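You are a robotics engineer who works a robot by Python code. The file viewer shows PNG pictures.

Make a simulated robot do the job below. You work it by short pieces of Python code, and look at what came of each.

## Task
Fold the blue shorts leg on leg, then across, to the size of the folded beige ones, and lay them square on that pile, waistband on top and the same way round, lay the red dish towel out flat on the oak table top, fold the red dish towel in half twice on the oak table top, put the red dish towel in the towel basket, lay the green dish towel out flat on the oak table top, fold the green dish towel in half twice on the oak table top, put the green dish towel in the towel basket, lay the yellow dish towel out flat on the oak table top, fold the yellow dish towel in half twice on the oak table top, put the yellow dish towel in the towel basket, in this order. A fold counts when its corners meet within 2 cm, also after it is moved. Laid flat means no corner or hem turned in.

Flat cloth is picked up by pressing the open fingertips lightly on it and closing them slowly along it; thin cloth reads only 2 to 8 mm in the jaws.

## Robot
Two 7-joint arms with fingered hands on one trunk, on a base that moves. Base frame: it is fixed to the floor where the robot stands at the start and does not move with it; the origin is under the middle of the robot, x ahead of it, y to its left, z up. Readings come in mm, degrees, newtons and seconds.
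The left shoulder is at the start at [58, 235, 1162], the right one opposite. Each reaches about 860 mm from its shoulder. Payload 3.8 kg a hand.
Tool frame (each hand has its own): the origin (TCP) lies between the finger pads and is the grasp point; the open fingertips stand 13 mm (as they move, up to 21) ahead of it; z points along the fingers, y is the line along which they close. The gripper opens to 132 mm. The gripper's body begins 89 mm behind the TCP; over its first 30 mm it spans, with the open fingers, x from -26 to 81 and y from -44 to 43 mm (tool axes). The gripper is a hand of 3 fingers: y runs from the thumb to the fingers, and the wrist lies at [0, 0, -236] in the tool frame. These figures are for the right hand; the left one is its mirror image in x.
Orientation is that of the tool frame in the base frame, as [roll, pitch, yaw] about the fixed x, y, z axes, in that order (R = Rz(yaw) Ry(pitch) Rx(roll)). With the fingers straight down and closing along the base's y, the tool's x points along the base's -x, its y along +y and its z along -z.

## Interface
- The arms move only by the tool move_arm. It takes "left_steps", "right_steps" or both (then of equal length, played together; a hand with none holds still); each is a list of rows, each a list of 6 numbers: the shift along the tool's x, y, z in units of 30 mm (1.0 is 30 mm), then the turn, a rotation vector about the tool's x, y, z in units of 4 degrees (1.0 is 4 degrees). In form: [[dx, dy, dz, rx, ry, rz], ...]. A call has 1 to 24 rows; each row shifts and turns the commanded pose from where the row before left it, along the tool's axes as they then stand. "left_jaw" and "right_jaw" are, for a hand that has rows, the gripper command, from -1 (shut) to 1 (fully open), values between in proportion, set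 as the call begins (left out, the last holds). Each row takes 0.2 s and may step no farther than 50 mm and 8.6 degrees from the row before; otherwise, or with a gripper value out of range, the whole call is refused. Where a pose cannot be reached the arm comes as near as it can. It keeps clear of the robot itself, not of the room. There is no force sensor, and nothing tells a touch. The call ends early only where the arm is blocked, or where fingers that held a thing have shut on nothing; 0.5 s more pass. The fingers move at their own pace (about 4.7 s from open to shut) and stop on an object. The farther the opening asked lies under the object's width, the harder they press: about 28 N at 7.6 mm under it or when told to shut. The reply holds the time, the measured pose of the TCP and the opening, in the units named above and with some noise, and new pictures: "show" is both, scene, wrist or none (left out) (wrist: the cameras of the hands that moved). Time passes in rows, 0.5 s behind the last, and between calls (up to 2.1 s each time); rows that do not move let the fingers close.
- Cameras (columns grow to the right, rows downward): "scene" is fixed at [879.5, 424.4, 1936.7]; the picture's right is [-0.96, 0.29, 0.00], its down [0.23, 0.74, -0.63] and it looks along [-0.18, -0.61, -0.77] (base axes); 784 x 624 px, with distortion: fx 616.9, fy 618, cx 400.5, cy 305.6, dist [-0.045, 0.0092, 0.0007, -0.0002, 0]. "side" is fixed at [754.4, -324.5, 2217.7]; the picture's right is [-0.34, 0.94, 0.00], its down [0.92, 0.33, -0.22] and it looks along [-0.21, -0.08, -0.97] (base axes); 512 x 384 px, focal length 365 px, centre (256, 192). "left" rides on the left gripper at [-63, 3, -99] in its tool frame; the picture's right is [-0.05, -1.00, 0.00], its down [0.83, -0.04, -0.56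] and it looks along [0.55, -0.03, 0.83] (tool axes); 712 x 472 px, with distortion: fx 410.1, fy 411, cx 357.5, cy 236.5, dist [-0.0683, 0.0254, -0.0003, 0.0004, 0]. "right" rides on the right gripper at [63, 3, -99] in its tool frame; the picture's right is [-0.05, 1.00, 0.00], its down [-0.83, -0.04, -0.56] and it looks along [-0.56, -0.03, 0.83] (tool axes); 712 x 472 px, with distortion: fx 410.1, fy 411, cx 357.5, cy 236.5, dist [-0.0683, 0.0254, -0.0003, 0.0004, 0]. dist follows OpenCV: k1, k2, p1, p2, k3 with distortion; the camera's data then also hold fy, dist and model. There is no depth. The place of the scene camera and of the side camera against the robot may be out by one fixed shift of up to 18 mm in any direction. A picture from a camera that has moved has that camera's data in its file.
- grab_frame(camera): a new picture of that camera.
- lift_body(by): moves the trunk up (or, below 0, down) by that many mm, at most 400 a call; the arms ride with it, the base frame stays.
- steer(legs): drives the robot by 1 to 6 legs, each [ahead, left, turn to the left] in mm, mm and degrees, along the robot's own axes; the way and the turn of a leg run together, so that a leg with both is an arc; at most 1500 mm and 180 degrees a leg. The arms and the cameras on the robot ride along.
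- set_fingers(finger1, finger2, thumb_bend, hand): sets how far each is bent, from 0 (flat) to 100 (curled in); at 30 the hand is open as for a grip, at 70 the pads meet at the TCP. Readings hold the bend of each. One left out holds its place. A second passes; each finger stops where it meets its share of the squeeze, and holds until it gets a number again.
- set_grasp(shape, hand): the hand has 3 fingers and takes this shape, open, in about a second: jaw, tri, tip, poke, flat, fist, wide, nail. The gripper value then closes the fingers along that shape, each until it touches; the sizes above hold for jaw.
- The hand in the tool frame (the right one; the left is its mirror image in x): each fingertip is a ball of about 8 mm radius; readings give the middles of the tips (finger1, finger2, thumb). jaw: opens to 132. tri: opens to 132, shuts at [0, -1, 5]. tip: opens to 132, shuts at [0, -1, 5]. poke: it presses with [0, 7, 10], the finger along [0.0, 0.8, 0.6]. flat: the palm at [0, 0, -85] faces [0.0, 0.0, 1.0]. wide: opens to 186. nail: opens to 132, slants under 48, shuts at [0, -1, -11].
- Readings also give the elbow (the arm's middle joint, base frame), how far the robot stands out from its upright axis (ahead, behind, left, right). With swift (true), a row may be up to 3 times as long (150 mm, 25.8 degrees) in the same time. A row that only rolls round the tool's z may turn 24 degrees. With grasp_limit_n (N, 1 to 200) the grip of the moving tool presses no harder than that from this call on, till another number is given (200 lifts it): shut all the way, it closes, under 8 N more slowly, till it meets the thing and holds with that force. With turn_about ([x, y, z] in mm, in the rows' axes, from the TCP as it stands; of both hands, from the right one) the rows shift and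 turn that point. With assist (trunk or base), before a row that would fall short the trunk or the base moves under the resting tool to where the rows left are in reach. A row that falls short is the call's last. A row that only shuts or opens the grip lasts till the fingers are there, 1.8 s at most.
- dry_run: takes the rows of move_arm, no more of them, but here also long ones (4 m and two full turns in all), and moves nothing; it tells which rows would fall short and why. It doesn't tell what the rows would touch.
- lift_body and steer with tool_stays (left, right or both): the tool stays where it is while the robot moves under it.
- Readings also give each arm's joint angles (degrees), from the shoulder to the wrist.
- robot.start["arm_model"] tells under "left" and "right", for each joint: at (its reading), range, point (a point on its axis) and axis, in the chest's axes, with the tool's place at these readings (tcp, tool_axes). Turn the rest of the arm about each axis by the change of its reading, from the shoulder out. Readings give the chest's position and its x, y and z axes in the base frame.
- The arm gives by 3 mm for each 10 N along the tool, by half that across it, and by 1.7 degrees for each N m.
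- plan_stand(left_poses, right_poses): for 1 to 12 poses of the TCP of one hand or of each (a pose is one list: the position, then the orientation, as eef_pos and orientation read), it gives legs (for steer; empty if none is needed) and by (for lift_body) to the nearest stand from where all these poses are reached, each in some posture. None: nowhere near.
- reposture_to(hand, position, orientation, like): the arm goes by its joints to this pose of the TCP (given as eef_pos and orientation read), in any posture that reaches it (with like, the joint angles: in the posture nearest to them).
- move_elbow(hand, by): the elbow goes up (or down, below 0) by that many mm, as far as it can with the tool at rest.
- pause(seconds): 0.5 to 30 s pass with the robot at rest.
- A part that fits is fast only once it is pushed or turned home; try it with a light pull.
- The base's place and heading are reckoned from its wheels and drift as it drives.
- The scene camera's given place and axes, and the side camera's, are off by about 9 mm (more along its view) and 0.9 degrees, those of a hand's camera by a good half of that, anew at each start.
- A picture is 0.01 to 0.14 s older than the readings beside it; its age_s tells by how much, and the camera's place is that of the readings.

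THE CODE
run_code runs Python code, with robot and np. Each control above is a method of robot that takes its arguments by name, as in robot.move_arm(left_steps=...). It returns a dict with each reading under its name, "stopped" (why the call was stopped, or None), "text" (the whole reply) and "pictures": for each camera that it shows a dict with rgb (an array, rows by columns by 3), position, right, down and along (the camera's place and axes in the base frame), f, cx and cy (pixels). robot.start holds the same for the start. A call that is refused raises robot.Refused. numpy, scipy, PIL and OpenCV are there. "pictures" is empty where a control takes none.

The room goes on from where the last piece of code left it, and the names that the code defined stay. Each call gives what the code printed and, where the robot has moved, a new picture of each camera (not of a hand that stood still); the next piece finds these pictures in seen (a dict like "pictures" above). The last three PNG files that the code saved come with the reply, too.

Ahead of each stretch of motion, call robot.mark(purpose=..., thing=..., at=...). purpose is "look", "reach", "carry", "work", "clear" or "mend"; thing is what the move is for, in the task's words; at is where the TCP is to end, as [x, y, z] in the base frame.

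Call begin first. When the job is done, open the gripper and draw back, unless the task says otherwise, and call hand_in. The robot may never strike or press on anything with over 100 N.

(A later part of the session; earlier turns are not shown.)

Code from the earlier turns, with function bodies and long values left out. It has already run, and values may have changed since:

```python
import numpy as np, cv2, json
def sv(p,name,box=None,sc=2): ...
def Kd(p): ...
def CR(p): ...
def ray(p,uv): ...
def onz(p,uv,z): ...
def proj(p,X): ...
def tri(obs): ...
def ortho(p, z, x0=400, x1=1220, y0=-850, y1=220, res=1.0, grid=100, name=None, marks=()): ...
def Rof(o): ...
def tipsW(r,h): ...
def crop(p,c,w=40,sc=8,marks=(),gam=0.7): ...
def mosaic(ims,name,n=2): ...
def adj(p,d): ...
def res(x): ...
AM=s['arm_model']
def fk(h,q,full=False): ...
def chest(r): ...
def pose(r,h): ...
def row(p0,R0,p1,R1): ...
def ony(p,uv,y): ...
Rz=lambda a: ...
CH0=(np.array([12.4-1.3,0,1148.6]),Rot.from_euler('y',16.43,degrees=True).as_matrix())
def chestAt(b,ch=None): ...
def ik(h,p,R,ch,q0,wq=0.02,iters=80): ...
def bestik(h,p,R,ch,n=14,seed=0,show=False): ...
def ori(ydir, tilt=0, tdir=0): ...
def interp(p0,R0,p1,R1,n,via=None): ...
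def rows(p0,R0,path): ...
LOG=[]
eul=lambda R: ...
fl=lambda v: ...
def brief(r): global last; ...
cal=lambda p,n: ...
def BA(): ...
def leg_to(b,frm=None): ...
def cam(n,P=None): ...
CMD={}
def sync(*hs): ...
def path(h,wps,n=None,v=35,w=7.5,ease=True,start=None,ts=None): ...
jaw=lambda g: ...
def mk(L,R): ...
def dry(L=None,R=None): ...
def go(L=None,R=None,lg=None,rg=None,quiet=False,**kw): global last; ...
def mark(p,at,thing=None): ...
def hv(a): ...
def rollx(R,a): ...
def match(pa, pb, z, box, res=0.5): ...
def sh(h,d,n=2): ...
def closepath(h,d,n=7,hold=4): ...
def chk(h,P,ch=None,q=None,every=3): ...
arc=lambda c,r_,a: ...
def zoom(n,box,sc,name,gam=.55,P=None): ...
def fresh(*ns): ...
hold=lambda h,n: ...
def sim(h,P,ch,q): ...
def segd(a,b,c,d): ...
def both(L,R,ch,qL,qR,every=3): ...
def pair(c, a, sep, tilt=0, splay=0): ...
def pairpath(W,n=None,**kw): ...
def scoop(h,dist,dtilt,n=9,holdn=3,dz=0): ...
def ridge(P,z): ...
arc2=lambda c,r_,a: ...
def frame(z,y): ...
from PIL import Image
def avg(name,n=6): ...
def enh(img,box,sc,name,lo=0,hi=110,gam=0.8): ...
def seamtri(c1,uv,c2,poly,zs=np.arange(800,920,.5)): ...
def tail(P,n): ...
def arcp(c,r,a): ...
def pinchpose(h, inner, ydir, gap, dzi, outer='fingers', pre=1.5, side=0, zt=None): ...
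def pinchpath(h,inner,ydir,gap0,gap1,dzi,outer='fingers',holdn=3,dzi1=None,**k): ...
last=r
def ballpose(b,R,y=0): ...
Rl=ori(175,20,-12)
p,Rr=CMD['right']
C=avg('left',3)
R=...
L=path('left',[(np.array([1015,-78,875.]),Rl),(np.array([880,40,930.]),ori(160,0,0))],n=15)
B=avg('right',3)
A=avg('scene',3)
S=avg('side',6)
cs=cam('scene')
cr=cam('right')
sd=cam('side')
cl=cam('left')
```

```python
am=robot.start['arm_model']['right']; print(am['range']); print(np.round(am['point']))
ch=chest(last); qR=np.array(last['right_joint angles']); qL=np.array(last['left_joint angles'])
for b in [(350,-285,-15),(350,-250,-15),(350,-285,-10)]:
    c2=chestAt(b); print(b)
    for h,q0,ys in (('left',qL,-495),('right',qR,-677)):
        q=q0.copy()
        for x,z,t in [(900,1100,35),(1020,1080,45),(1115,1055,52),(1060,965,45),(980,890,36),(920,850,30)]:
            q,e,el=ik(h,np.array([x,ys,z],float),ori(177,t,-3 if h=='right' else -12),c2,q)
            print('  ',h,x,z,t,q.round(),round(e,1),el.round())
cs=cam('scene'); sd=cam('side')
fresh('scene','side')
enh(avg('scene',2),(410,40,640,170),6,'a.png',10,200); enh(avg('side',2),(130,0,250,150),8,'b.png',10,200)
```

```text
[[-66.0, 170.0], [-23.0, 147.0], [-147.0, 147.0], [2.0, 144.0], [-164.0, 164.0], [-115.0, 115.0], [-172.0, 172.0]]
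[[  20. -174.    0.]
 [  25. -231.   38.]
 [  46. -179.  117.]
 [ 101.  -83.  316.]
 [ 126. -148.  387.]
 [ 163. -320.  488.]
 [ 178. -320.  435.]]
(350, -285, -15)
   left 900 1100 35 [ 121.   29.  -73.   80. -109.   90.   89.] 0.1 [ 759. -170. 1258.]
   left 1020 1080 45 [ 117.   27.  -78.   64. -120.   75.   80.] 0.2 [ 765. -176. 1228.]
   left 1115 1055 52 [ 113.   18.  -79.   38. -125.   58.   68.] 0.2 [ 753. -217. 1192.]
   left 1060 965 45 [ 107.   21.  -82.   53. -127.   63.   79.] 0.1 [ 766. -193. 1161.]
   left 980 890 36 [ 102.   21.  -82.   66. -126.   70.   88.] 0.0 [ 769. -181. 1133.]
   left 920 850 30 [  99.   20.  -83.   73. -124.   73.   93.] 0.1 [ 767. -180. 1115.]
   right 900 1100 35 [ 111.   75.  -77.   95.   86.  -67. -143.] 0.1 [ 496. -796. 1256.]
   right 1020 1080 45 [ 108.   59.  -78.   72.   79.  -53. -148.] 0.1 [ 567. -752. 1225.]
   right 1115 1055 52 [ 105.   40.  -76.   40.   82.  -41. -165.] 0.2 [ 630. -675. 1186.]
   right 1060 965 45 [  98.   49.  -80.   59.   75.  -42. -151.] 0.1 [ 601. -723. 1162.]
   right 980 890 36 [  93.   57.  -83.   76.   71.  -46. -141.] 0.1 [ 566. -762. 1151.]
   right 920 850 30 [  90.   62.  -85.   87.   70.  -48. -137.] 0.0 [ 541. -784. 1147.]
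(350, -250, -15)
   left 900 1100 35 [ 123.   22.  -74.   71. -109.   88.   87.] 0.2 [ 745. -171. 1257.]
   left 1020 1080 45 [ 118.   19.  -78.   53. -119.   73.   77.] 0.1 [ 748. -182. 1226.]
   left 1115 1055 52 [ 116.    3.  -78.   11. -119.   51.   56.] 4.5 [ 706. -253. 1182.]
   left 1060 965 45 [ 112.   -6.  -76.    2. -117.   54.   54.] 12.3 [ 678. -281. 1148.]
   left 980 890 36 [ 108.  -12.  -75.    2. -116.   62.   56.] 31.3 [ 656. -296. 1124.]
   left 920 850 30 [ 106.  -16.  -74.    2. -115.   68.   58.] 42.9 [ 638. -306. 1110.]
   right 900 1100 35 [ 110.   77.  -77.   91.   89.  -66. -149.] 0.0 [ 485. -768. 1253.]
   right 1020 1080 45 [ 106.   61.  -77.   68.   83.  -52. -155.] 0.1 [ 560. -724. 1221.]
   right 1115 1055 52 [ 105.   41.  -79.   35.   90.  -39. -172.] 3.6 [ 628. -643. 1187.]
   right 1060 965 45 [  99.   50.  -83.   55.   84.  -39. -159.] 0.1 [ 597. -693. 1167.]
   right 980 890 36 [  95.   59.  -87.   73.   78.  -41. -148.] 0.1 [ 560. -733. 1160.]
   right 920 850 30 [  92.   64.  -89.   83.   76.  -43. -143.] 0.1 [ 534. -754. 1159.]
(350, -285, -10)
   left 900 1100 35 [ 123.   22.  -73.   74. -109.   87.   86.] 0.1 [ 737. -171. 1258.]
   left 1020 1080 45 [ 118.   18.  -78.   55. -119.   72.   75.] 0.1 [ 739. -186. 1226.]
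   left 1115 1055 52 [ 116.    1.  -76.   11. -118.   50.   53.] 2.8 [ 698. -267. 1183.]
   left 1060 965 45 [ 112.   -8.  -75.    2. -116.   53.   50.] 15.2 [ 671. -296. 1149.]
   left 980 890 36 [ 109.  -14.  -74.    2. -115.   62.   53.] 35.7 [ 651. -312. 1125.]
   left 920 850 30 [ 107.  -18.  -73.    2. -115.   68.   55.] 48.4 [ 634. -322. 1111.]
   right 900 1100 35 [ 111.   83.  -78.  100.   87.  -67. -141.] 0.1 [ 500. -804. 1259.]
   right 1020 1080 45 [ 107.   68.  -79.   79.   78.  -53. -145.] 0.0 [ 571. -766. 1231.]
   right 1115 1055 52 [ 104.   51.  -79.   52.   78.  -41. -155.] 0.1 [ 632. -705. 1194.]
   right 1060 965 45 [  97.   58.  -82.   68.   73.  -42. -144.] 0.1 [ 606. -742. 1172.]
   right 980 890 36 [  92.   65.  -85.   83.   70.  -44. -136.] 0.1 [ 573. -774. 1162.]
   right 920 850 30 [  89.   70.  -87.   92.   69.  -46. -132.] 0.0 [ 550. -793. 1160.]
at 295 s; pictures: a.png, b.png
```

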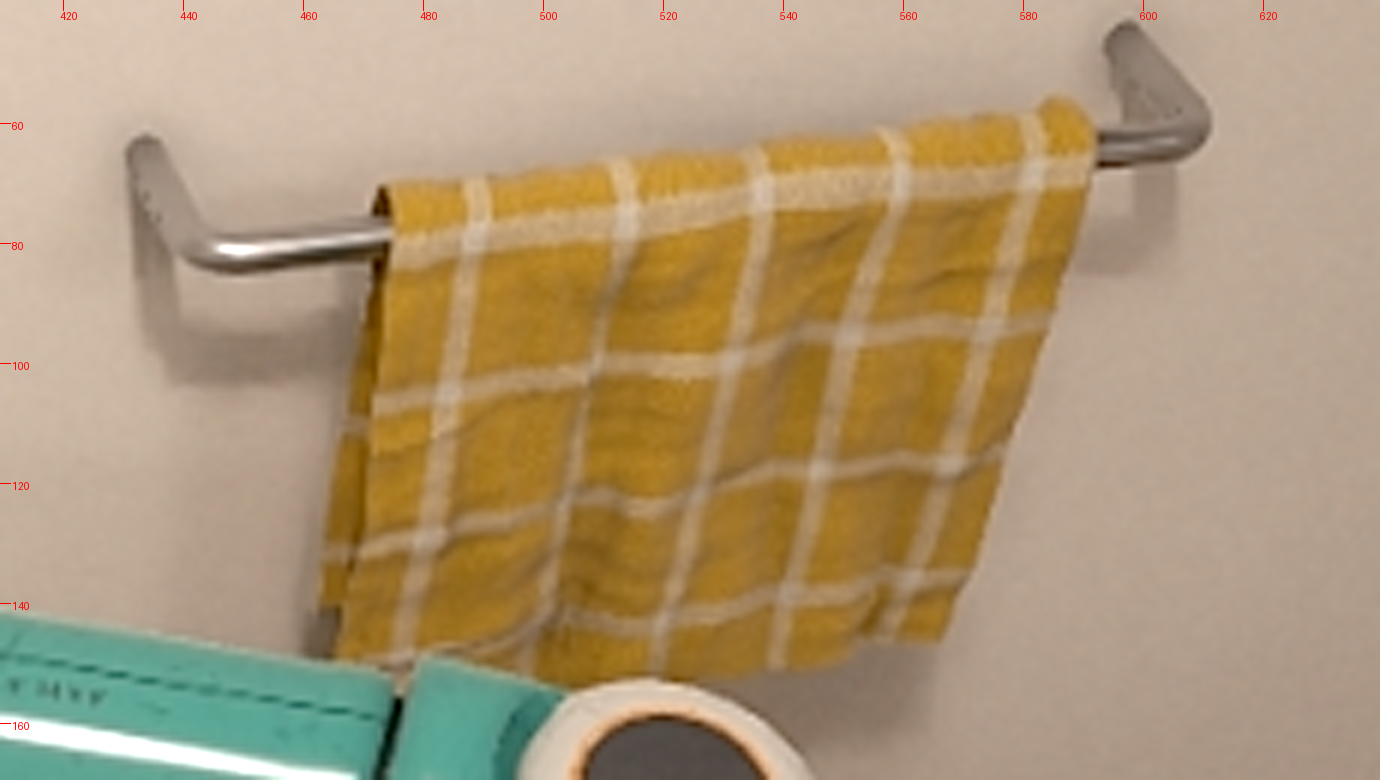

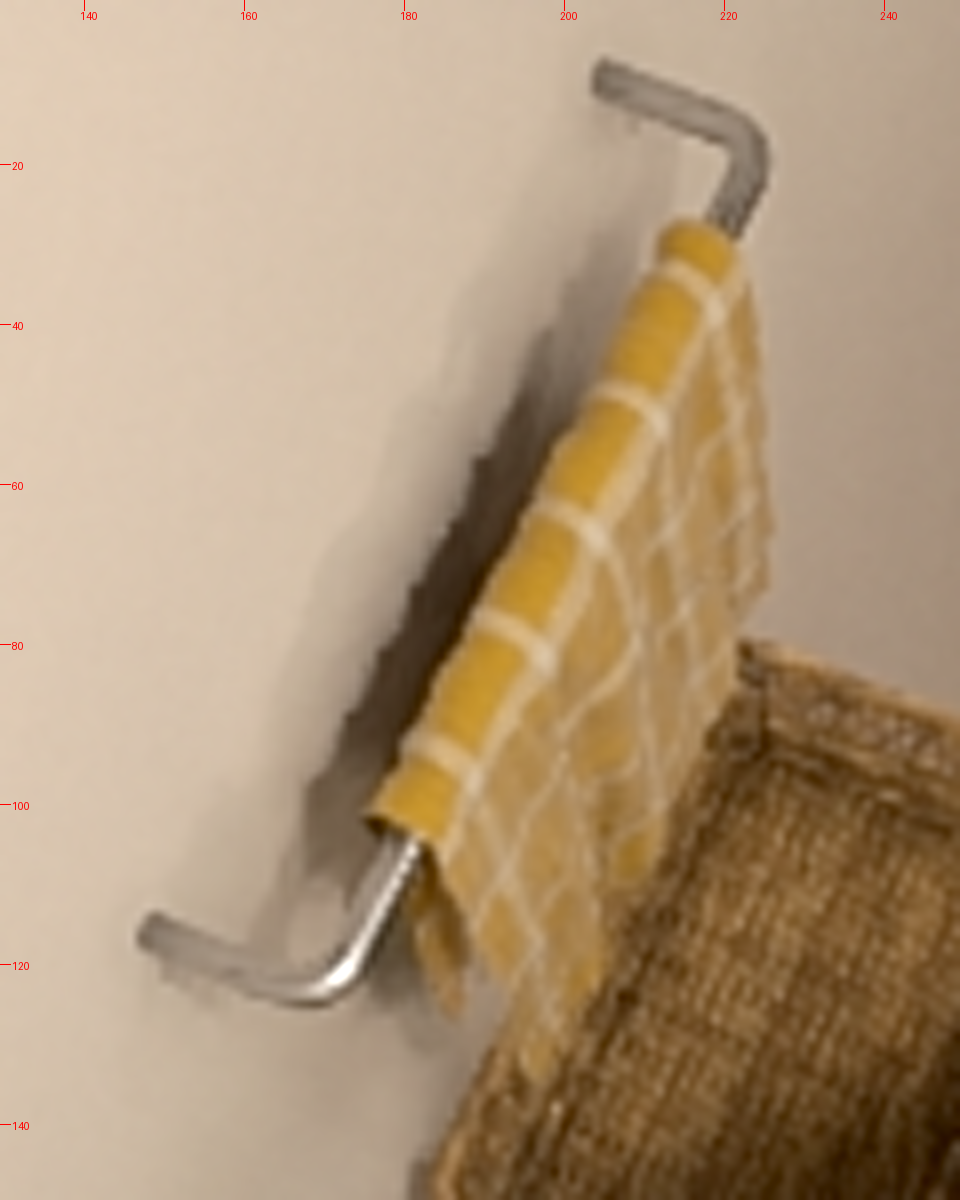

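```python
import inspect
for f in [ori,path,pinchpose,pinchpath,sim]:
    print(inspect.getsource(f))
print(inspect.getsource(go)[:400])
fresh('scene','side')
zoom('scene',(180,0,784,480),1.8,'a.png',gam=.7)
ortho(cam('side'),805,400,1220,-850,220,1.0,100,'b.png')
```

```text
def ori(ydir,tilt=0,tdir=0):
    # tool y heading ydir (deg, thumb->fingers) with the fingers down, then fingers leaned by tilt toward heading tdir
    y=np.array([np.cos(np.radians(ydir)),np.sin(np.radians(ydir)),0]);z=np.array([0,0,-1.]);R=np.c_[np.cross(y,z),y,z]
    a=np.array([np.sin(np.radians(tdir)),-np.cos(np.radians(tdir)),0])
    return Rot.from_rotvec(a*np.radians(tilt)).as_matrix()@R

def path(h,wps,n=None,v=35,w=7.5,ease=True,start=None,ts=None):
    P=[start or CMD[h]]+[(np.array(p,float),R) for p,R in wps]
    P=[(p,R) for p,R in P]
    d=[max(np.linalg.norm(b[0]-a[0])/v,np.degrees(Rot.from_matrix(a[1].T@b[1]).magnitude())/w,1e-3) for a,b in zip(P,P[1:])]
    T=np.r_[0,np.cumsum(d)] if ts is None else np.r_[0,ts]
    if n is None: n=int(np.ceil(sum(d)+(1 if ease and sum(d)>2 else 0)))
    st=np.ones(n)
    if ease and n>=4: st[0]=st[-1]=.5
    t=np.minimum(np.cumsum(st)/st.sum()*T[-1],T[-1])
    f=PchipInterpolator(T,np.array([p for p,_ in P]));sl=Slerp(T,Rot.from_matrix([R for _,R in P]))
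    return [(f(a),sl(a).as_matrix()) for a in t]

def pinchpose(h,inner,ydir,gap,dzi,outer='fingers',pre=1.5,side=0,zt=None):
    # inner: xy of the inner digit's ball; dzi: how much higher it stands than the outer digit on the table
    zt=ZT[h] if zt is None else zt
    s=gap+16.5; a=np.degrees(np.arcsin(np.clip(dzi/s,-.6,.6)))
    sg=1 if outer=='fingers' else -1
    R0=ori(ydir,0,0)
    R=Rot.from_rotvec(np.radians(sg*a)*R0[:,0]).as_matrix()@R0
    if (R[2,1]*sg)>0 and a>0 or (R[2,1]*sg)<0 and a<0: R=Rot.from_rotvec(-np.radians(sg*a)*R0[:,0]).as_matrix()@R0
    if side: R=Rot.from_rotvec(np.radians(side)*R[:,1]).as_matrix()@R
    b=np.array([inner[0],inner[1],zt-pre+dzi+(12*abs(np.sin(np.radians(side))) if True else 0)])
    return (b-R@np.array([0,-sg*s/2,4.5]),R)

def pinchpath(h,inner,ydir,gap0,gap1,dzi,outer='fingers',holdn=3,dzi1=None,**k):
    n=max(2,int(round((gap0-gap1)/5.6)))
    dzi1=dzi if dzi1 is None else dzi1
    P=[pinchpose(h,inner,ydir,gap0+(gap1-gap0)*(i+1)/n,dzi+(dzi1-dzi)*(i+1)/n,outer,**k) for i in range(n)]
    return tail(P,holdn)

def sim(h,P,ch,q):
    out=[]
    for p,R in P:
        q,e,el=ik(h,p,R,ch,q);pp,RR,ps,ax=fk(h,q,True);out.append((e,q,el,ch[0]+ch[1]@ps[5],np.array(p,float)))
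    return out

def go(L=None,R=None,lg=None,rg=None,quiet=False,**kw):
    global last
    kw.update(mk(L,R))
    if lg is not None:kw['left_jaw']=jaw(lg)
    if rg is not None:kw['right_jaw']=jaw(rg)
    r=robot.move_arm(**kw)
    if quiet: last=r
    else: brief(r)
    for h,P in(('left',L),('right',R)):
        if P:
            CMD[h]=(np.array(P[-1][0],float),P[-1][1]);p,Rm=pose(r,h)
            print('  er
at 295 s; pictures: a.png, b.png
```

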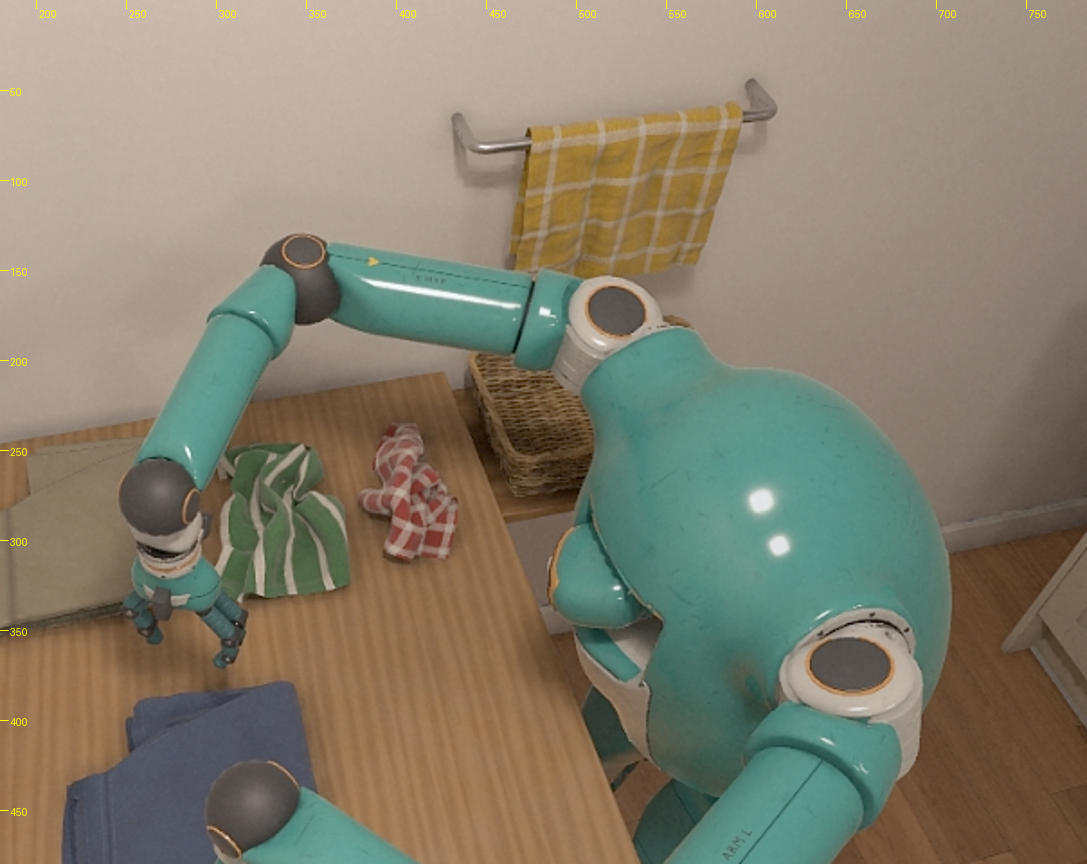

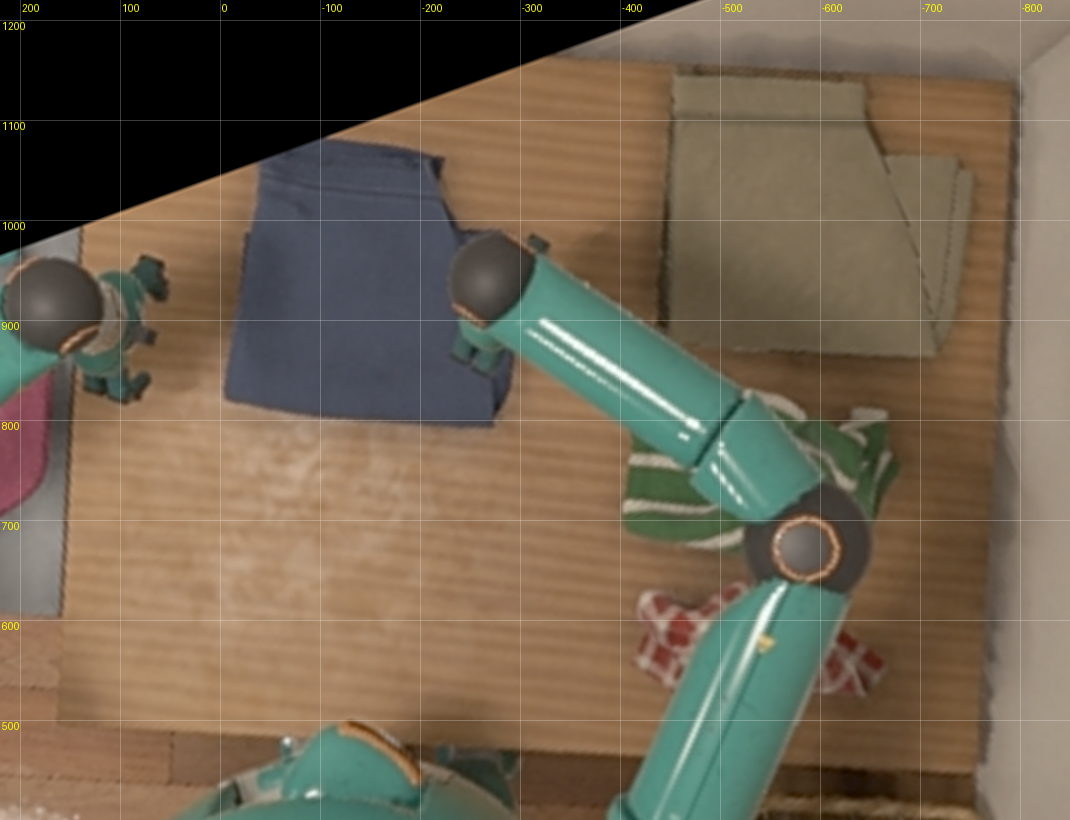

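```python
def swivel(h,p,R,ch,q0,dz):
    # follow the self-motion until elbow z has changed by dz
    q,e,el=ik(h,p,R,ch,q0); z0=el[2]; lo,hi=np.array(AM[h]['range']).T
    for it in range(400):
        pp,RR,ps,ax=fk(h,q,True)
        J=np.r_[np.cross(ax,pp-ps).T,200*ax.T]
        n=np.linalg.svd(J)[2][-1]
        e1=(ch[0]+ch[1]@fk(h,q+n*.5,True)[2][3])[2]-el[2]
        if abs(e1)<.05: break
        q2=q+n*1.0*np.sign(e1)*np.sign(dz)
        if (q2<lo+1).any() or (q2>hi-1).any(): break
        q,e,el=ik(h,p,R,ch,q2)
        if abs(el[2]-z0)>=abs(dz): break
    return q,e,el
ch=chest(last)
p,R=CMD['right']
for dz in (0,60,120,160,200):
    q,e,el=swivel('right',p,R,ch,last['right_joint angles'],dz) if dz else ik('right',p,R,ch,last['right_joint angles'])
    print(dz,q.round(),el.round())
print([ (round(l['chest position'][2]), round(l['chest axes'][0][2],3), round(l['chest position'][0]-l['robot x, y, heading'][0])) for l in LOG[::8]])
print(robot.dry_run(right_steps=[[0,0,-1,0,0,0]])['text'])
pp,RR,ps,ax=fk('right',np.array(last['right_joint angles']),True);print((ch[0]+ps@ch[1].T).round())
```

```text
0 [104.  54. -84.  86.  99. -81. -96.] [ 704. -513. 1201.]
60 [ 119.   53. -109.   86.  113.  -68. -100.] [ 700. -488. 1263.]
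120 [ 134.   44. -136.   85.  136.  -53. -111.] [ 691. -431. 1322.]
160 [ 139.   38. -146.   85.  149.  -49. -119.] [ 686. -400. 1339.]
200 [ 139.   38. -146.   85.  149.  -49. -119.] [ 686. -400. 1339.]
[(1149, -0.283, 11), (1149, -0.281, 12), (1149, -0.283, 15), (1149, -0.282, 15), (1149, -0.281, 15), (1150, -0.28, 14), (1150, -0.279, 10), (1150, -0.279, 10), (1149, -0.28, 10)]
every row is in reach
right fingertips at the last pose, as now bent (base frame): [[861.0, -282.0, 950.0], [873.0, -261.0, 949.0], [935.0, -311.0, 951.0]]
[[ 386. -316. 1145.]
 [ 413. -377. 1163.]
 [ 495. -426. 1176.]
 [ 704. -514. 1201.]
 [ 783. -454. 1191.]
 [ 900. -292. 1161.]
 [ 900. -292. 1106.]]
at 295 s; pictures: scene, side
```

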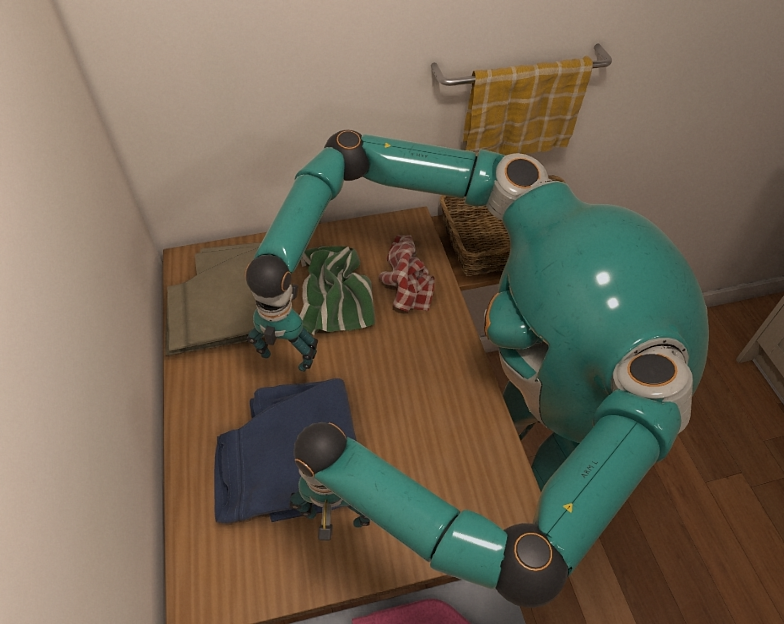

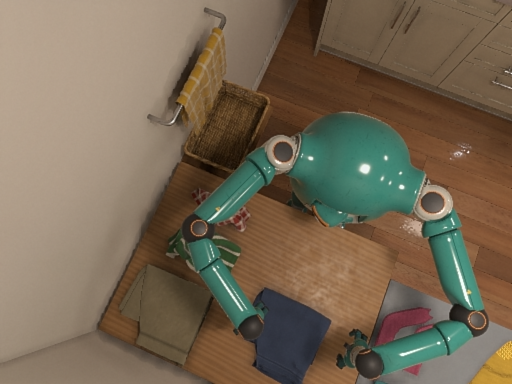

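```python
# how well does the min-norm IK predict the real elbow over past moves?
for a,b in list(zip(LOG,LOG[1:]))[-25:]:
    if np.allclose(a['robot x, y, heading'],b['robot x, y, heading'],atol=2):
        pa,Ra=pose(a,'right');pb,Rb=pose(b,'right')
        if np.linalg.norm(pa-pb)<60: continue
        P=path('right',[(pb,Rb)],start=(pa,Ra),n=10)
        o=sim('right',P,chest(b),np.array(a['right_joint angles']))
        print(round(np.linalg.norm(pa-pb)),np.round(a['right_elbow']),'->',np.round(b['right_elbow']),'pred',o[-1][2].round())
print(CH0)
```

```text
272 [ 586. -555. 1212.] -> [ 635. -430. 1199.] pred [ 634. -429. 1204.]
81 [ 635. -430. 1199.] -> [ 526. -630. 1171.] pred [ 526. -630. 1172.]
86 [ 526. -630. 1171.] -> [ 639. -409. 1158.] pred [ 637. -416. 1144.]
201 [ 639. -399. 1160.] -> [ 625. -442. 1243.] pred [ 624. -441. 1246.]
216 [ 715. -461. 1243.] -> [ 737. -392. 1163.] pred [ 736. -392. 1166.]
209 [ 736. -379. 1150.] -> [ 681. -548. 1225.] pred [ 681. -549. 1222.]
262 [ 681. -548. 1225.] -> [ 732. -342. 1118.] pred [ 732. -342. 1119.]
178 [ 726. -447. 1113.] -> [ 704. -513. 1205.] pred [ 704. -515. 1194.]
218 [ 704. -513. 1205.] -> [ 731. -387. 1105.] pred [ 732. -387. 1108.]
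203 [ 730. -421. 1108.] -> [ 704. -514. 1202.] pred [ 704. -514. 1201.]
(array([  11.1,    0. , 1148.6]), array([[ 1. ,  0. ,  0.3],
       [ 0. ,  1. ,  0. ],
       [-0.3,  0. ,  1. ]]))
at 295 s; pictures: none, as the robot has not moved
```

```python
YD=173.6
thL=np.array([879,-69.]);thR=np.array([863,-241.])
def gl(h,th,gap,dzi=17): return pinchpose(h,th,YD,gap,dzi)
def pit(p,ydir,a): return (np.array(p,float),ori(ydir,a,ydir-180))
gL=gl('left',thL,20);gR=gl('right',thR,20)
print(gL[0],eul(gL[1]),gR[0],eul(gR[1]), eul(ori(YD,27.8,YD-180)))
ch=chest(last)
qL=np.array(last['left_joint angles']);qR=np.array(last['right_joint angles'])
aL=path('left',[gl('left',thL,70),gL],n=10);aR=path('right',[gl('right',thR,70),gR],n=10)
qL,qR=both(aL,aR,ch,qL,qR,5)
f=hv(YD-180)
upL=pit(gL[0]+f*110+[0,0,270],YD,35);upR=pit(gR[0]+f*110+[0,0,274],YD,35)
qL,qR=both(path('left',[upL],start=gL,n=10),path('right',[upR],start=gR,n=10),ch,qL,qR,5)
def carry(B,dz,xf=1105,pf=48,pe=28,show=True):
    q2,e,el=swivel('right',*upR,ch,qR,dz) if dz else (qR,0,0)
    b0=np.array(last['robot x, y, heading']);T=Rz(B[2]-b0[2])
    mv=lambda P:(np.array([B[0],B[1],0])+T@(P[0]-[b0[0],b0[1],0]),T@P[1])
    ch2=chestAt(B)
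    sL,sR=mv(upL),mv(upR)
    W=lambda dx,y:[pit((xf+dx,y,1070),177.6,pf),pit((xf+dx,y,1025),177.6,pf),pit((1010+dx,y,925),177.6,(pf+pe)/2),pit((926+dx,y,845),177.6,pe)]
    L=path('left',W(0,-495),start=sL,n=20,ease=False);R=path('right',W(-4,-668),start=sR,n=20,ease=False)
    print(B,dz,q2.round());both(L,R,ch2,qL,q2,3)
carry((343,-280,-15),120)
carry((343,-280,-15),180)
```

```text
[860.9 -67.  821.5] [-152.24100669847414, 0.0, -96.4] [ 844.9 -239.   817.2] [-152.24100669847414, 0.0, -96.4] [-152.2, 1.2722218725854067e-14, -96.4]
0 L 0 [872.  26. 915.] [ 95.  55. -73.  93. -89.  86.  38.] R 0 [ 887. -282.  910.] [103.  54. -85.  90.  96. -79. -94.] elR [ 704. -515. 1197.] d 309
5 L 0 [836. -62. 823.] [  89.   45.  -79.  103. -110.   77.   71.] R 0 [ 820. -236.  818.] [ 98.  50. -93. 109.  73. -69. -86.] elR [ 712. -502. 1160.] d 175
9 L 0 [861. -67. 821.] [  87.   46.  -82.  111. -133.   73.   84.] R 0 [ 845. -239.  817.] [ 98.  48. -97. 116.  50. -72. -72.] elR [ 713. -497. 1153.] d 173
0 L 0 [867. -68. 836.] [  88.   47.  -81.  111. -131.   74.   84.] R 0 [ 851. -240.  832.] [ 99.  49. -97. 116.  52. -73. -73.] elR [ 713. -499. 1162.] d 173
5 L 0 [928. -74. 986.] [ 102.   49.  -73.  104. -116.   78.   73.] R 0 [ 912. -246.  985.] [113.  56. -89. 111.  68. -76. -88.] elR [ 696. -511. 1246.] d 173
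9 L 0 [ 970.  -79. 1091.] [ 111.   48.  -69.   91. -109.   82.   62.] R 0 [ 954. -251. 1091.] [ 121.   57.  -85.  100.   77.  -79. -101.] elR [ 685. -503. 1287.] d 173
(343, -280, -15) 120 [ 153.   47. -132.   99.  101.  -47. -100.]
0 L 0 [ 988. -414. 1091.] [ 113.   42.  -70.   81. -111.   80.   60.] R 0 [ 932. -574. 1091.] [ 149.   47. -132.   90.  102.  -45. -109.] elR [ 544. -639. 1387.] d 169
3 L 0 [1067. -469. 1086.] [ 116.   23.  -73.   46. -117.   72.   54.] R 0 [1032. -630. 1088.] [ 134.   44. -125.   63.  109.  -41. -137.] elR [ 592. -648. 1319.] d 161
5 L 2 [1097. -489. 1079.] [ 119.    5.  -73.   11. -117.   62.   45.] R 0 [1076. -654. 1083.] [ 125.   40. -117.   45.  115.  -41. -156.] elR [ 616. -644. 1272.] d 162
6 L 7 [1104. -494. 1074.] [ 118.    4.  -76.   11. -119.   61.   50.] R 0 [1090. -662. 1079.] [ 121.   38. -112.   38.  116.  -41. -164.] elR [ 624. -641. 1252.] d 169
7 L 8 [1105. -495. 1066.] [ 117.    3.  -78.   11. -120.   60.   53.] R 0 [1098. -667. 1075.] [ 118.   38. -108.   35.  116.  -41. -169.] elR [ 628. -641. 1237.] d 175
8 L 7 [1105. -495. 1039.] [ 115.    3.  -79.   11. -120.   58.   55.] R 0 [1101. -668. 1070.] [ 115.   39. -102.   35.  111.  -40. -172.] elR [ 626. -650. 1227.] d 183
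9 L 7 [1104. -495. 1015.] [ 113.    2.  -80.   11. -120.   57.   55.] R 0 [1101. -668. 1044.] [ 114.   39. -104.   37.  111.  -37. -170.] elR [ 627. -653. 1217.] d 183
10 L 4 [1094. -495.  996.] [ 112.    1.  -80.   11. -119.   58.   56.] R 0 [1100. -668. 1016.] [ 112.   38. -104.   37.  111.  -35. -170.] elR [ 629. -653. 1205.] d 179
11 L 2 [1077. -495.  978.] [ 112.   -1.  -79.    9. -118.   60.   55.] R 0 [1089. -668.  995.] [ 112.   39. -108.   41.  112.  -34. -168.] elR [ 626. -660. 1206.] d 172
12 L 8 [1056. -495.  962.] [ 112.   -5.  -78.    2. -117.   60.   52.] R 0 [1069. -668.  975.] [ 114.   42. -113.   49.  111.  -31. -162.] elR [ 617. -673. 1218.] d 163
13 L 16 [1034. -495.  945.] [ 111.   -7.  -78.    2. -117.   63.   53.] R 0 [1045. -668.  957.] [ 116.   45. -118.   58.  109.  -28. -156.] elR [ 607. -685. 1230.] d 153
14 L 23 [1014. -495.  929.] [ 111.   -8.  -77.    2. -117.   65.   54.] R 0 [1021. -668.  938.] [ 118.   48. -123.   65.  107.  -26. -150.] elR [ 599. -694. 1241.] d 145
15 L 27 [ 996. -495.  912.] [ 110.   -9.  -77.    2. -116.   66.   54.] R 0 [1000. -668.  919.] [ 118.   49. -125.   70.  104.  -25. -147.] elR [ 594. -699. 1245.] d 140
16 L 30 [ 979. -495.  895.] [ 109.  -10.  -76.    2. -116.   68.   55.] R 0 [ 981. -668.  901.] [ 119.   50. -127.   73.  103.  -24. -144.] elR [ 591. -703. 1246.] d 136
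17 L 34 [ 962. -495.  878.] [ 108.  -12.  -75.    2. -116.   69.   55.] R 0 [ 962. -668.  882.] [ 119.   50. -129.   76.  102.  -24. -142.] elR [ 589. -706. 1246.] d 132
18 L 37 [ 944. -495.  861.] [ 107.  -13.  -75.    2. -116.   70.   56.] R 0 [ 942. -668.  863.] [ 118.   51. -130.   79.  100.  -23. -140.] elR [ 587. -710. 1245.] d 128
19 L 40 [ 926. -495.  845.] [ 106.  -14.  -74.    2. -116.   71.   56.] R 0 [ 922. -668.  845.] [ 118.   51. -132.   82.   99.  -23. -138.] elR [ 585. -713. 1243.] d 125
(343, -280, -15) 180 [ 161.   39. -146.   98.  114.  -36. -106.]
0 L 0 [ 988. -414. 1091.] [ 113.   42.  -70.   81. -111.   80.   60.] R 0 [ 932. -574. 1091.] [ 156.   39. -146.   90.  116.  -35. -115.] elR [ 539. -594. 1411.] d 169
3 L 0 [1067. -469. 1086.] [ 116.   23.  -73.   46. -117.   72.   54.] R 0 [1032. -630. 1088.] [ 140.   38. -142.   62.  130.  -33. -145.] elR [ 593. -613. 1342.] d 161
5 L 2 [1097. -489. 1079.] [ 119.    5.  -73.   11. -117.   62.   45.] R 0 [1076. -654. 1083.] [ 130.   36. -136.   45.  137.  -35. -163.] elR [ 618. -620. 1291.] d 162
6 L 7 [1104. -494. 1074.] [ 118.    4.  -76.   11. -119.   61.   50.] R 0 [1090. -662. 1079.] [ 126.   35. -131.   38.  137.  -36. -169.] elR [ 625. -624. 1268.] d 169
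7 L 8 [1105. -495. 1066.] [ 117.    3.  -78.   11. -120.   60.   53.] R 0 [1098. -667. 1075.] [ 120.   37. -116.   34.  125.  -38. -172.] elR [ 628. -635. 1244.] d 175
8 L 7 [1105. -495. 1039.] [ 115.    3.  -79.   11. -120.   58.   55.] R 0 [1101. -668. 1070.] [ 115.   39. -102.   35.  111.  -40. -172.] elR [ 626. -650. 1227.] d 183
9 L 7 [1104. -495. 1015.] [ 113.    2.  -80.   11. -120.   57.   55.] R 0 [1101. -668. 1044.] [ 114.   39. -104.   37.  111.  -37. -170.] elR [ 627. -653. 1217.] d 183
10 L 4 [1094. -495.  996.] [ 112.    1.  -80.   11. -119.   58.   56.] R 0 [1100. -668. 1016.] [ 112.   38. -104.   37.  111.  -35. -170.] elR [ 629. -653. 1205.] d 179
11 L 2 [1077. -495.  978.] [ 112.   -1.  -79.    9. -118.   60.   55.] R 0 [1089. -668.  995.] [ 112.   39. -108.   41.  112.  -34. -168.] elR [ 626. -660. 1206.] d 172
12 L 8 [1056. -495.  962.] [ 112.   -5.  -78.    2. -117.   60.   52.] R 0 [1069. -668.  975.] [ 114.   42. -113.   49.  112.  -31. -162.] elR [ 617. -673. 1218.] d 163
13 L 16 [1034. -495.  945.] [ 111.   -7.  -78.    2. -117.   63.   53.] R 0 [1045. -668.  957.] [ 116.   45. -118.   58.  109.  -28. -156.] elR [ 607. -685. 1230.] d 153
14 L 23 [1014. -495.  929.] [ 111.   -8.  -77.    2. -117.   65.   54.] R 0 [1021. -668.  938.] [ 118.   48. -123.   65.  107.  -26. -150.] elR [ 599. -694. 1241.] d 145
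15 L 27 [ 996. -495.  912.] [ 110.   -9.  -77.    2. -116.   66.   54.] R 0 [1000. -668.  919.] [ 118.   49. -125.   70.  105.  -25. -147.] elR [ 594. -699. 1245.] d 140
16 L 30 [ 979. -495.  895.] [ 109.  -10.  -76.    2. -116.   68.   55.] R 0 [ 981. -668.  901.] [ 119.   50. -127.   73.  103.  -24. -144.] elR [ 591. -703. 1246.] d 136
17 L 34 [ 962. -495.  878.] [ 108.  -12.  -75.    2. -116.   69.   55.] R 0 [ 962. -668.  882.] [ 119.   50. -129.   76.  102.  -24. -142.] elR [ 589. -706. 1246.] d 132
18 L 37 [ 944. -495.  861.] [ 107.  -13.  -75.    2. -116.   70.   56.] R 0 [ 942. -668.  863.] [ 118.   51. -130.   79.  100.  -23. -140.] elR [ 587. -710. 1245.] d 128
19 L 40 [ 926. -495.  845.] [ 106.  -14.  -74.    2. -116.   71.   56.] R 0 [ 922. -668.  845.] [ 118.   51. -132.   82.   99.  -23. -138.] elR [ 585. -713. 1243.] d 125
at 295 s; pictures: none, as the robot has not moved
```

```python
def trial(yL,yR,B,dz,xf=1105,pf=45,pe=28,verbose=False):
    ch=chest(last);qL=np.array(last['left_joint angles']);qR=np.array(last['right_joint angles'])
    gL=pinchpose('left',thL,yL,20,17);gR=pinchpose('right',thR,yR,20,17)
    f=hv(YD-180)
    upL=pit(gL[0]+f*110+[0,0,270],yL,35);upR=pit(gR[0]+f*110+[0,0,274],yR,35)
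    qL=sim('left',path('left',[gL,upL],n=12),ch,qL)[-1][1];qR=sim('right',path('right',[gR,upR],n=12),ch,qR)[-1][1]
    if dz: qR=swivel('right',*upR,ch,qR,dz)[0]
    b0=np.array(last['robot x, y, heading']);T=Rz(B[2]-b0[2])
    mv=lambda P:(np.array([B[0],B[1],0])+T@(P[0]-[b0[0],b0[1],0]),T@P[1])
    ch2=chestAt(B)
    W=lambda dx,y,yd:[pit((xf+dx,y,1070),yd,pf),pit((xf+dx,y,1025),yd,pf),pit((1010+dx,y,925),yd,(pf+pe)/2),pit((926+dx,y,845),yd,pe)]
    L=path('left',W(0,-492,yL+4),start=mv(upL),n=14,ease=False);R=path('right',W(-4,-668,yR+4),start=mv(upR),n=14,ease=False)
    A=sim('left',L,ch2,qL);Bq=sim('right',R,ch2,qR)
    d=min(min(segd(a[2],a[3],b[2],b[3]),segd(a[3],a[4],b[2],b[3]),segd(a[2],a[3],b[3],b[4]),segd(a[3],a[4],b[3],b[4])) for a,b in zip(A,Bq))
    print(yL,yR,B,dz,'eL',round(max(a[0] for a in A)),'q2L',round(min(a[1][1] for a in A)),'q4L',round(min(a[1][3] for a in A)),'eR',round(max(a[0] for a in Bq)),'q7R',round(min(a[1][6] for a in Bq)),'q3R',round(min(a[1][2] for a in Bq)),'elRy',round(min(a[2][1] for a in Bq)),Bq[-1][2].round(),'d',round(d))
    if verbose: both(L,R,ch2,qL,qR,2)
for yL,yR in((145,155),(140,150),(145,165),(150,150)):
    for B in((343,-280,-15),(343,-280,-5),(345,-240,-10)):
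        for dz in (0,110):
            trial(yL,yR,B,dz)
```

```text
145 155 (343, -280, -15) 0 eL 0 q2L 21 q4L 32 eR 0 q7R -150 q3R -93 elRy -749 [ 567. -749. 1162.] d 164
145 155 (343, -280, -15) 110 eL 0 q2L 21 q4L 32 eR 0 q7R -151 q3R -140 elRy -673 [ 606. -673. 1259.] d 164
145 155 (343, -280, -5) 0 eL 35 q2L -16 q4L 2 eR 0 q7R -130 q3R -96 elRy -767 [ 586. -767. 1181.] d 160
145 155 (343, -280, -5) 110 eL 35 q2L -16 q4L 2 eR 0 q7R -131 q3R -143 elRy -696 [ 626. -696. 1272.] d 160
145 155 (345, -240, -10) 0 eL 30 q2L -15 q4L 2 eR 0 q7R -143 q3R -94 elRy -733 [ 564. -733. 1170.] d 162
145 155 (345, -240, -10) 110 eL 30 q2L -15 q4L 2 eR 0 q7R -145 q3R -142 elRy -665 [ 607. -665. 1262.] d 162
140 150 (343, -280, -15) 0 eL 0 q2L 22 q4L 32 eR 2 q7R -149 q3R -94 elRy -743 [ 573. -743. 1163.] d 161
140 150 (343, -280, -15) 110 eL 0 q2L 22 q4L 32 eR 2 q7R -150 q3R -142 elRy -660 [ 612. -660. 1262.] d 161
140 150 (343, -280, -5) 0 eL 36 q2L -15 q4L 2 eR 0 q7R -125 q3R -97 elRy -762 [ 593. -762. 1182.] d 160
140 150 (343, -280, -5) 110 eL 36 q2L -15 q4L 2 eR 0 q7R -126 q3R -144 elRy -686 [ 632. -686. 1275.] d 160
140 150 (345, -240, -10) 0 eL 31 q2L -14 q4L 2 eR 0 q7R -137 q3R -95 elRy -728 [ 570. -728. 1172.] d 161
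140 150 (345, -240, -10) 110 eL 31 q2L -14 q4L 2 eR 0 q7R -140 q3R -143 elRy -655 [ 613. -655. 1264.] d 161
145 165 (343, -280, -15) 0 eL 0 q2L 21 q4L 32 eR 0 q7R -161 q3R -91 elRy -760 [ 556. -760. 1157.] d 167
145 165 (343, -280, -15) 110 eL 0 q2L 21 q4L 32 eR 0 q7R -163 q3R -136 elRy -694 [ 595. -694. 1253.] d 167
145 165 (343, -280, -5) 0 eL 35 q2L -16 q4L 2 eR 0 q7R -144 q3R -94 elRy -777 [ 575. -777. 1179.] d 171
145 165 (343, -280, -5) 110 eL 35 q2L -16 q4L 2 eR 0 q7R -145 q3R -140 elRy -715 [ 614. -715. 1267.] d 171
145 165 (345, -240, -10) 0 eL 30 q2L -15 q4L 2 eR 0 q7R -158 q3R -92 elRy -741 [ 553. -741. 1167.] d 168
145 165 (345, -240, -10) 110 eL 30 q2L -15 q4L 2 eR 0 q7R -161 q3R -138 elRy -683 [ 595. -683. 1255.] d 168
150 150 (343, -280, -15) 0 eL 0 q2L 19 q4L 31 eR 2 q7R -149 q3R -94 elRy -743 [ 573. -743. 1163.] d 158
150 150 (343, -280, -15) 110 eL 0 q2L 19 q4L 31 eR 2 q7R -150 q3R -142 elRy -660 [ 612. -660. 1262.] d 158
150 150 (343, -280, -5) 0 eL 33 q2L -17 q4L 2 eR 0 q7R -125 q3R -97 elRy -762 [ 593. -762. 1182.] d 142
150 150 (343, -280, -5) 110 eL 33 q2L -17 q4L 2 eR 0 q7R -126 q3R -144 elRy -686 [ 632. -686. 1275.] d 142
150 150 (345, -240, -10) 0 eL 27 q2L -16 q4L 2 eR 0 q7R -137 q3R -95 elRy -728 [ 570. -728. 1172.] d 145
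150 150 (345, -240, -10) 110 eL 27 q2L -16 q4L 2 eR 0 q7R -140 q3R -143 elRy -655 [ 613. -655. 1264.] d 145
at 295 s; pictures: none, as the robot has not moved
```

```python
fresh('scene','side')
a=zoom('scene',(415,45,495,125),7,None);b=zoom('side',(135,85,215,165),7,None)
im=Image.new('RGB',(1120,560));im.paste(a,(0,0));im.paste(b,(560,0));im.save('a.png')
for yL,yR in((150,158),(155,160),(150,165)):
    for B in((343,-280,-18),(343,-270,-21),(343,-280,-24)):
        trial(yL,yR,B,130,xf=1098,pf=48)
```

```text
150 158 (343, -280, -18) 130 eL 0 q2L 28 q4L 51 eR 0 q7R -154 q3R -146 elRy -650 [ 604. -650. 1263.] d 166
150 158 (343, -270, -21) 130 eL 0 q2L 30 q4L 54 eR 6 q7R -164 q3R -146 elRy -636 [ 595. -636. 1254.] d 167
150 158 (343, -280, -24) 130 eL 0 q2L 36 q4L 62 eR 14 q7R -163 q3R -145 elRy -636 [ 588. -636. 1247.] d 172
155 160 (343, -280, -18) 130 eL 0 q2L 26 q4L 49 eR 0 q7R -156 q3R -146 elRy -652 [ 602. -652. 1263.] d 166
155 160 (343, -270, -21) 130 eL 0 q2L 29 q4L 52 eR 5 q7R -167 q3R -146 elRy -640 [ 593. -640. 1254.] d 168
155 160 (343, -280, -24) 130 eL 0 q2L 35 q4L 61 eR 13 q7R -166 q3R -145 elRy -642 [ 586. -642. 1246.] d 172
150 165 (343, -280, -18) 130 eL 0 q2L 28 q4L 51 eR 0 q7R -162 q3R -145 elRy -664 [ 598. -664. 1260.] d 168
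150 165 (343, -270, -21) 130 eL 0 q2L 30 q4L 54 eR 4 q7R -172 q3R -142 elRy -677 [ 578. -677. 1237.] d 170
150 165 (343, -280, -24) 130 eL 0 q2L 36 q4L 62 eR 12 q7R -172 q3R -141 elRy -685 [ 569. -685. 1222.] d 174
at 295 s; pictures: a.png
```

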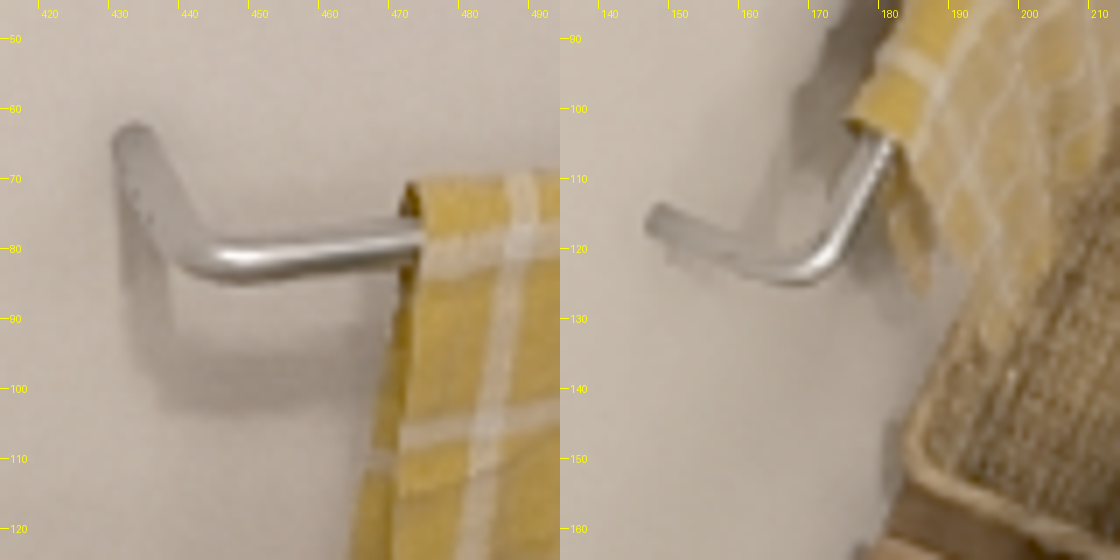

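```python
S_,D_=cam('scene'),cam('side')
print(tri([(S_,(443,82)),(D_,(169,123.5))]),tri([(S_,(433.5,64)),(D_,(148.5,115.5))]),tri([(S_,(474,78.5)),(D_,(180,104))]))
trial(152,159,(343,-275,-18),130,xf=1098,pf=48,verbose=True)
ch2=chestAt((343,-275,-18));print(ch2[0]+ch2[1]@fk('right',np.array(last['right_joint angles']),True)[2][1])
```

```text
(array([ 441.5, -710.1, 1196.9]), [1.2383306688689557, 1.2383306688692994]) (array([ 441.8, -774.1, 1204.5]), [1.6252510284851924, 1.6252510284850938]) (array([ 372.7, -703. , 1198.5]), [0.9555798008323279, 0.9555798008323909])
152 159 (343, -275, -18) 130 eL 0 q2L 26 q4L 48 eR 0 q7R -156 q3R -146 elRy -649 [ 602. -649. 1262.] d 165
0 L 0 [ 999. -438. 1091.] [ 108.   47.  -67.   79. -103.   69.   34.] R 0 [ 938. -597. 1091.] [ 153.   31. -146.   80.  120.  -43. -105.] elR [ 551. -563. 1395.] d 182
2 L 0 [1070. -477. 1084.] [ 110.   35.  -69.   57. -110.   63.   35.] R 0 [1031. -639. 1087.] [ 138.   28. -144.   53.  128.  -41. -129.] elR [ 601. -575. 1323.] d 177
4 L 0 [1098. -492. 1071.] [ 111.   28.  -72.   48. -118.   59.   45.] R 0 [1084. -664. 1078.] [ 126.   24. -141.   29.  137.  -41. -151.] elR [ 629. -577. 1252.] d 180
6 L 0 [1095. -492. 1010.] [ 106.   27.  -75.   50. -122.   56.   49.] R 0 [1094. -668. 1044.] [ 123.   25. -141.   32.  137.  -33. -154.] elR [ 630. -589. 1237.] d 195
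8 L 0 [1051. -492.  960.] [ 103.   29.  -76.   60. -123.   60.   57.] R 0 [1067. -668.  978.] [ 123.   27. -143.   43.  133.  -27. -147.] elR [ 627. -601. 1238.] d 187
10 L 0 [ 998. -492.  913.] [ 100.   29.  -78.   68. -124.   64.   64.] R 0 [1005. -668.  924.] [ 127.   32. -146.   64.  119.  -21. -131.] elR [ 611. -623. 1267.] d 187
12 L 0 [ 951. -492.  867.] [  97.   27.  -79.   73. -123.   67.   68.] R 0 [ 950. -668.  870.] [ 126.   35. -146.   74.  112.  -19. -125.] elR [ 605. -640. 1266.] d 187
13 L 0 [ 926. -492.  845.] [  96.   26.  -79.   74. -123.   69.   70.] R 0 [ 922. -668.  845.] [ 125.   37. -146.   78.  109.  -19. -122.] elR [ 602. -649. 1262.] d 186
[ 323.7 -516.2 1160.6]
at 295 s; pictures: none, as the robot has not moved
```

```python
a=zoom('scene',(450,260,590,470),4,None);b=zoom('side',(265,160,405,260),5,None)
im=Image.new('RGB',(1260,840));im.paste(a,(0,0));im.paste(b,(560,0));im.save('a.png')
```

```text
at 295 s; pictures: a.png
```

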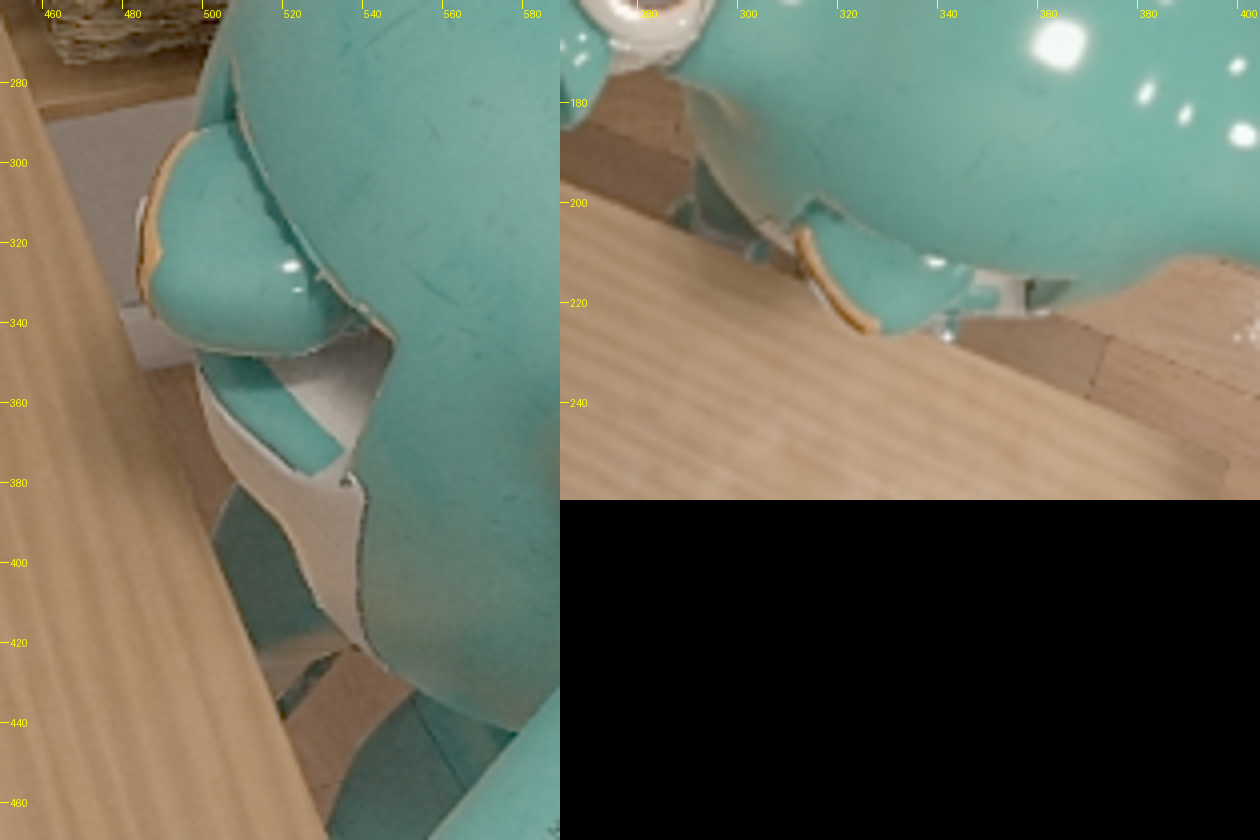

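```python
yL,yR=152,159
thL=np.array([881,-74.]);thR=np.array([866,-236.])
pL=pinchpose('left',thL,yL,77,17);pR=pinchpose('right',thR,yR,77,17)
up=lambda P,z:(P[0]+[0,0,z],P[1])
L=path('left',[up(pL,45)],n=6);R=path('right',[up(pR,45)],n=6)
if dry(L,R):
    mark('reach',pL[0]);r=go(L,R,lg=77,rg=77)
fresh('left','right')
for h,n in(('left','a.png'),('right','b.png')):
    P=pL if h=='left' else pR
    tp=[P[0]+P[1]@np.array(v) for v in([12,46.7,4.7],[-12,46.7,4.7],[0,-46.7,4.5])]
    ortho(cam(h),818,720,1100,-360,60,0.5,50,n,marks=tp)
```

```text
every row is in reach
t 296.6 stopped None base [353.1, -142.8, 1.1] chest [362.8, -142.7, 1150.4] trunk [-445.0, 37.0]
  left [839.5, -52.7, 866.8] [-169.5, -0.3, -117.8] gap 76.0 q [  91.   50.  -75.  105. -103.   76.   47.] el [ 689.  243. 1133.]
  right [823.0, -219.6, 862.7] [-169.8, 0.0, -111.1] gap 76.4 q [103.  48. -91. 108.  80. -75. -73.] el [ 718. -482. 1185.]
  err left [-0.2 -0.7 -0.1] [-0.3  0.1  0.2] gap 76.0 tipz [853.6 854.2 871.2]
  err right [ 0.7 -0.4  0.1] [ 0.1  0.3 -0.1] gap 76.4 tipz [849.6 849.  867.4]
at 297 s; pictures: scene, right, left, side, a.png, b.png
```

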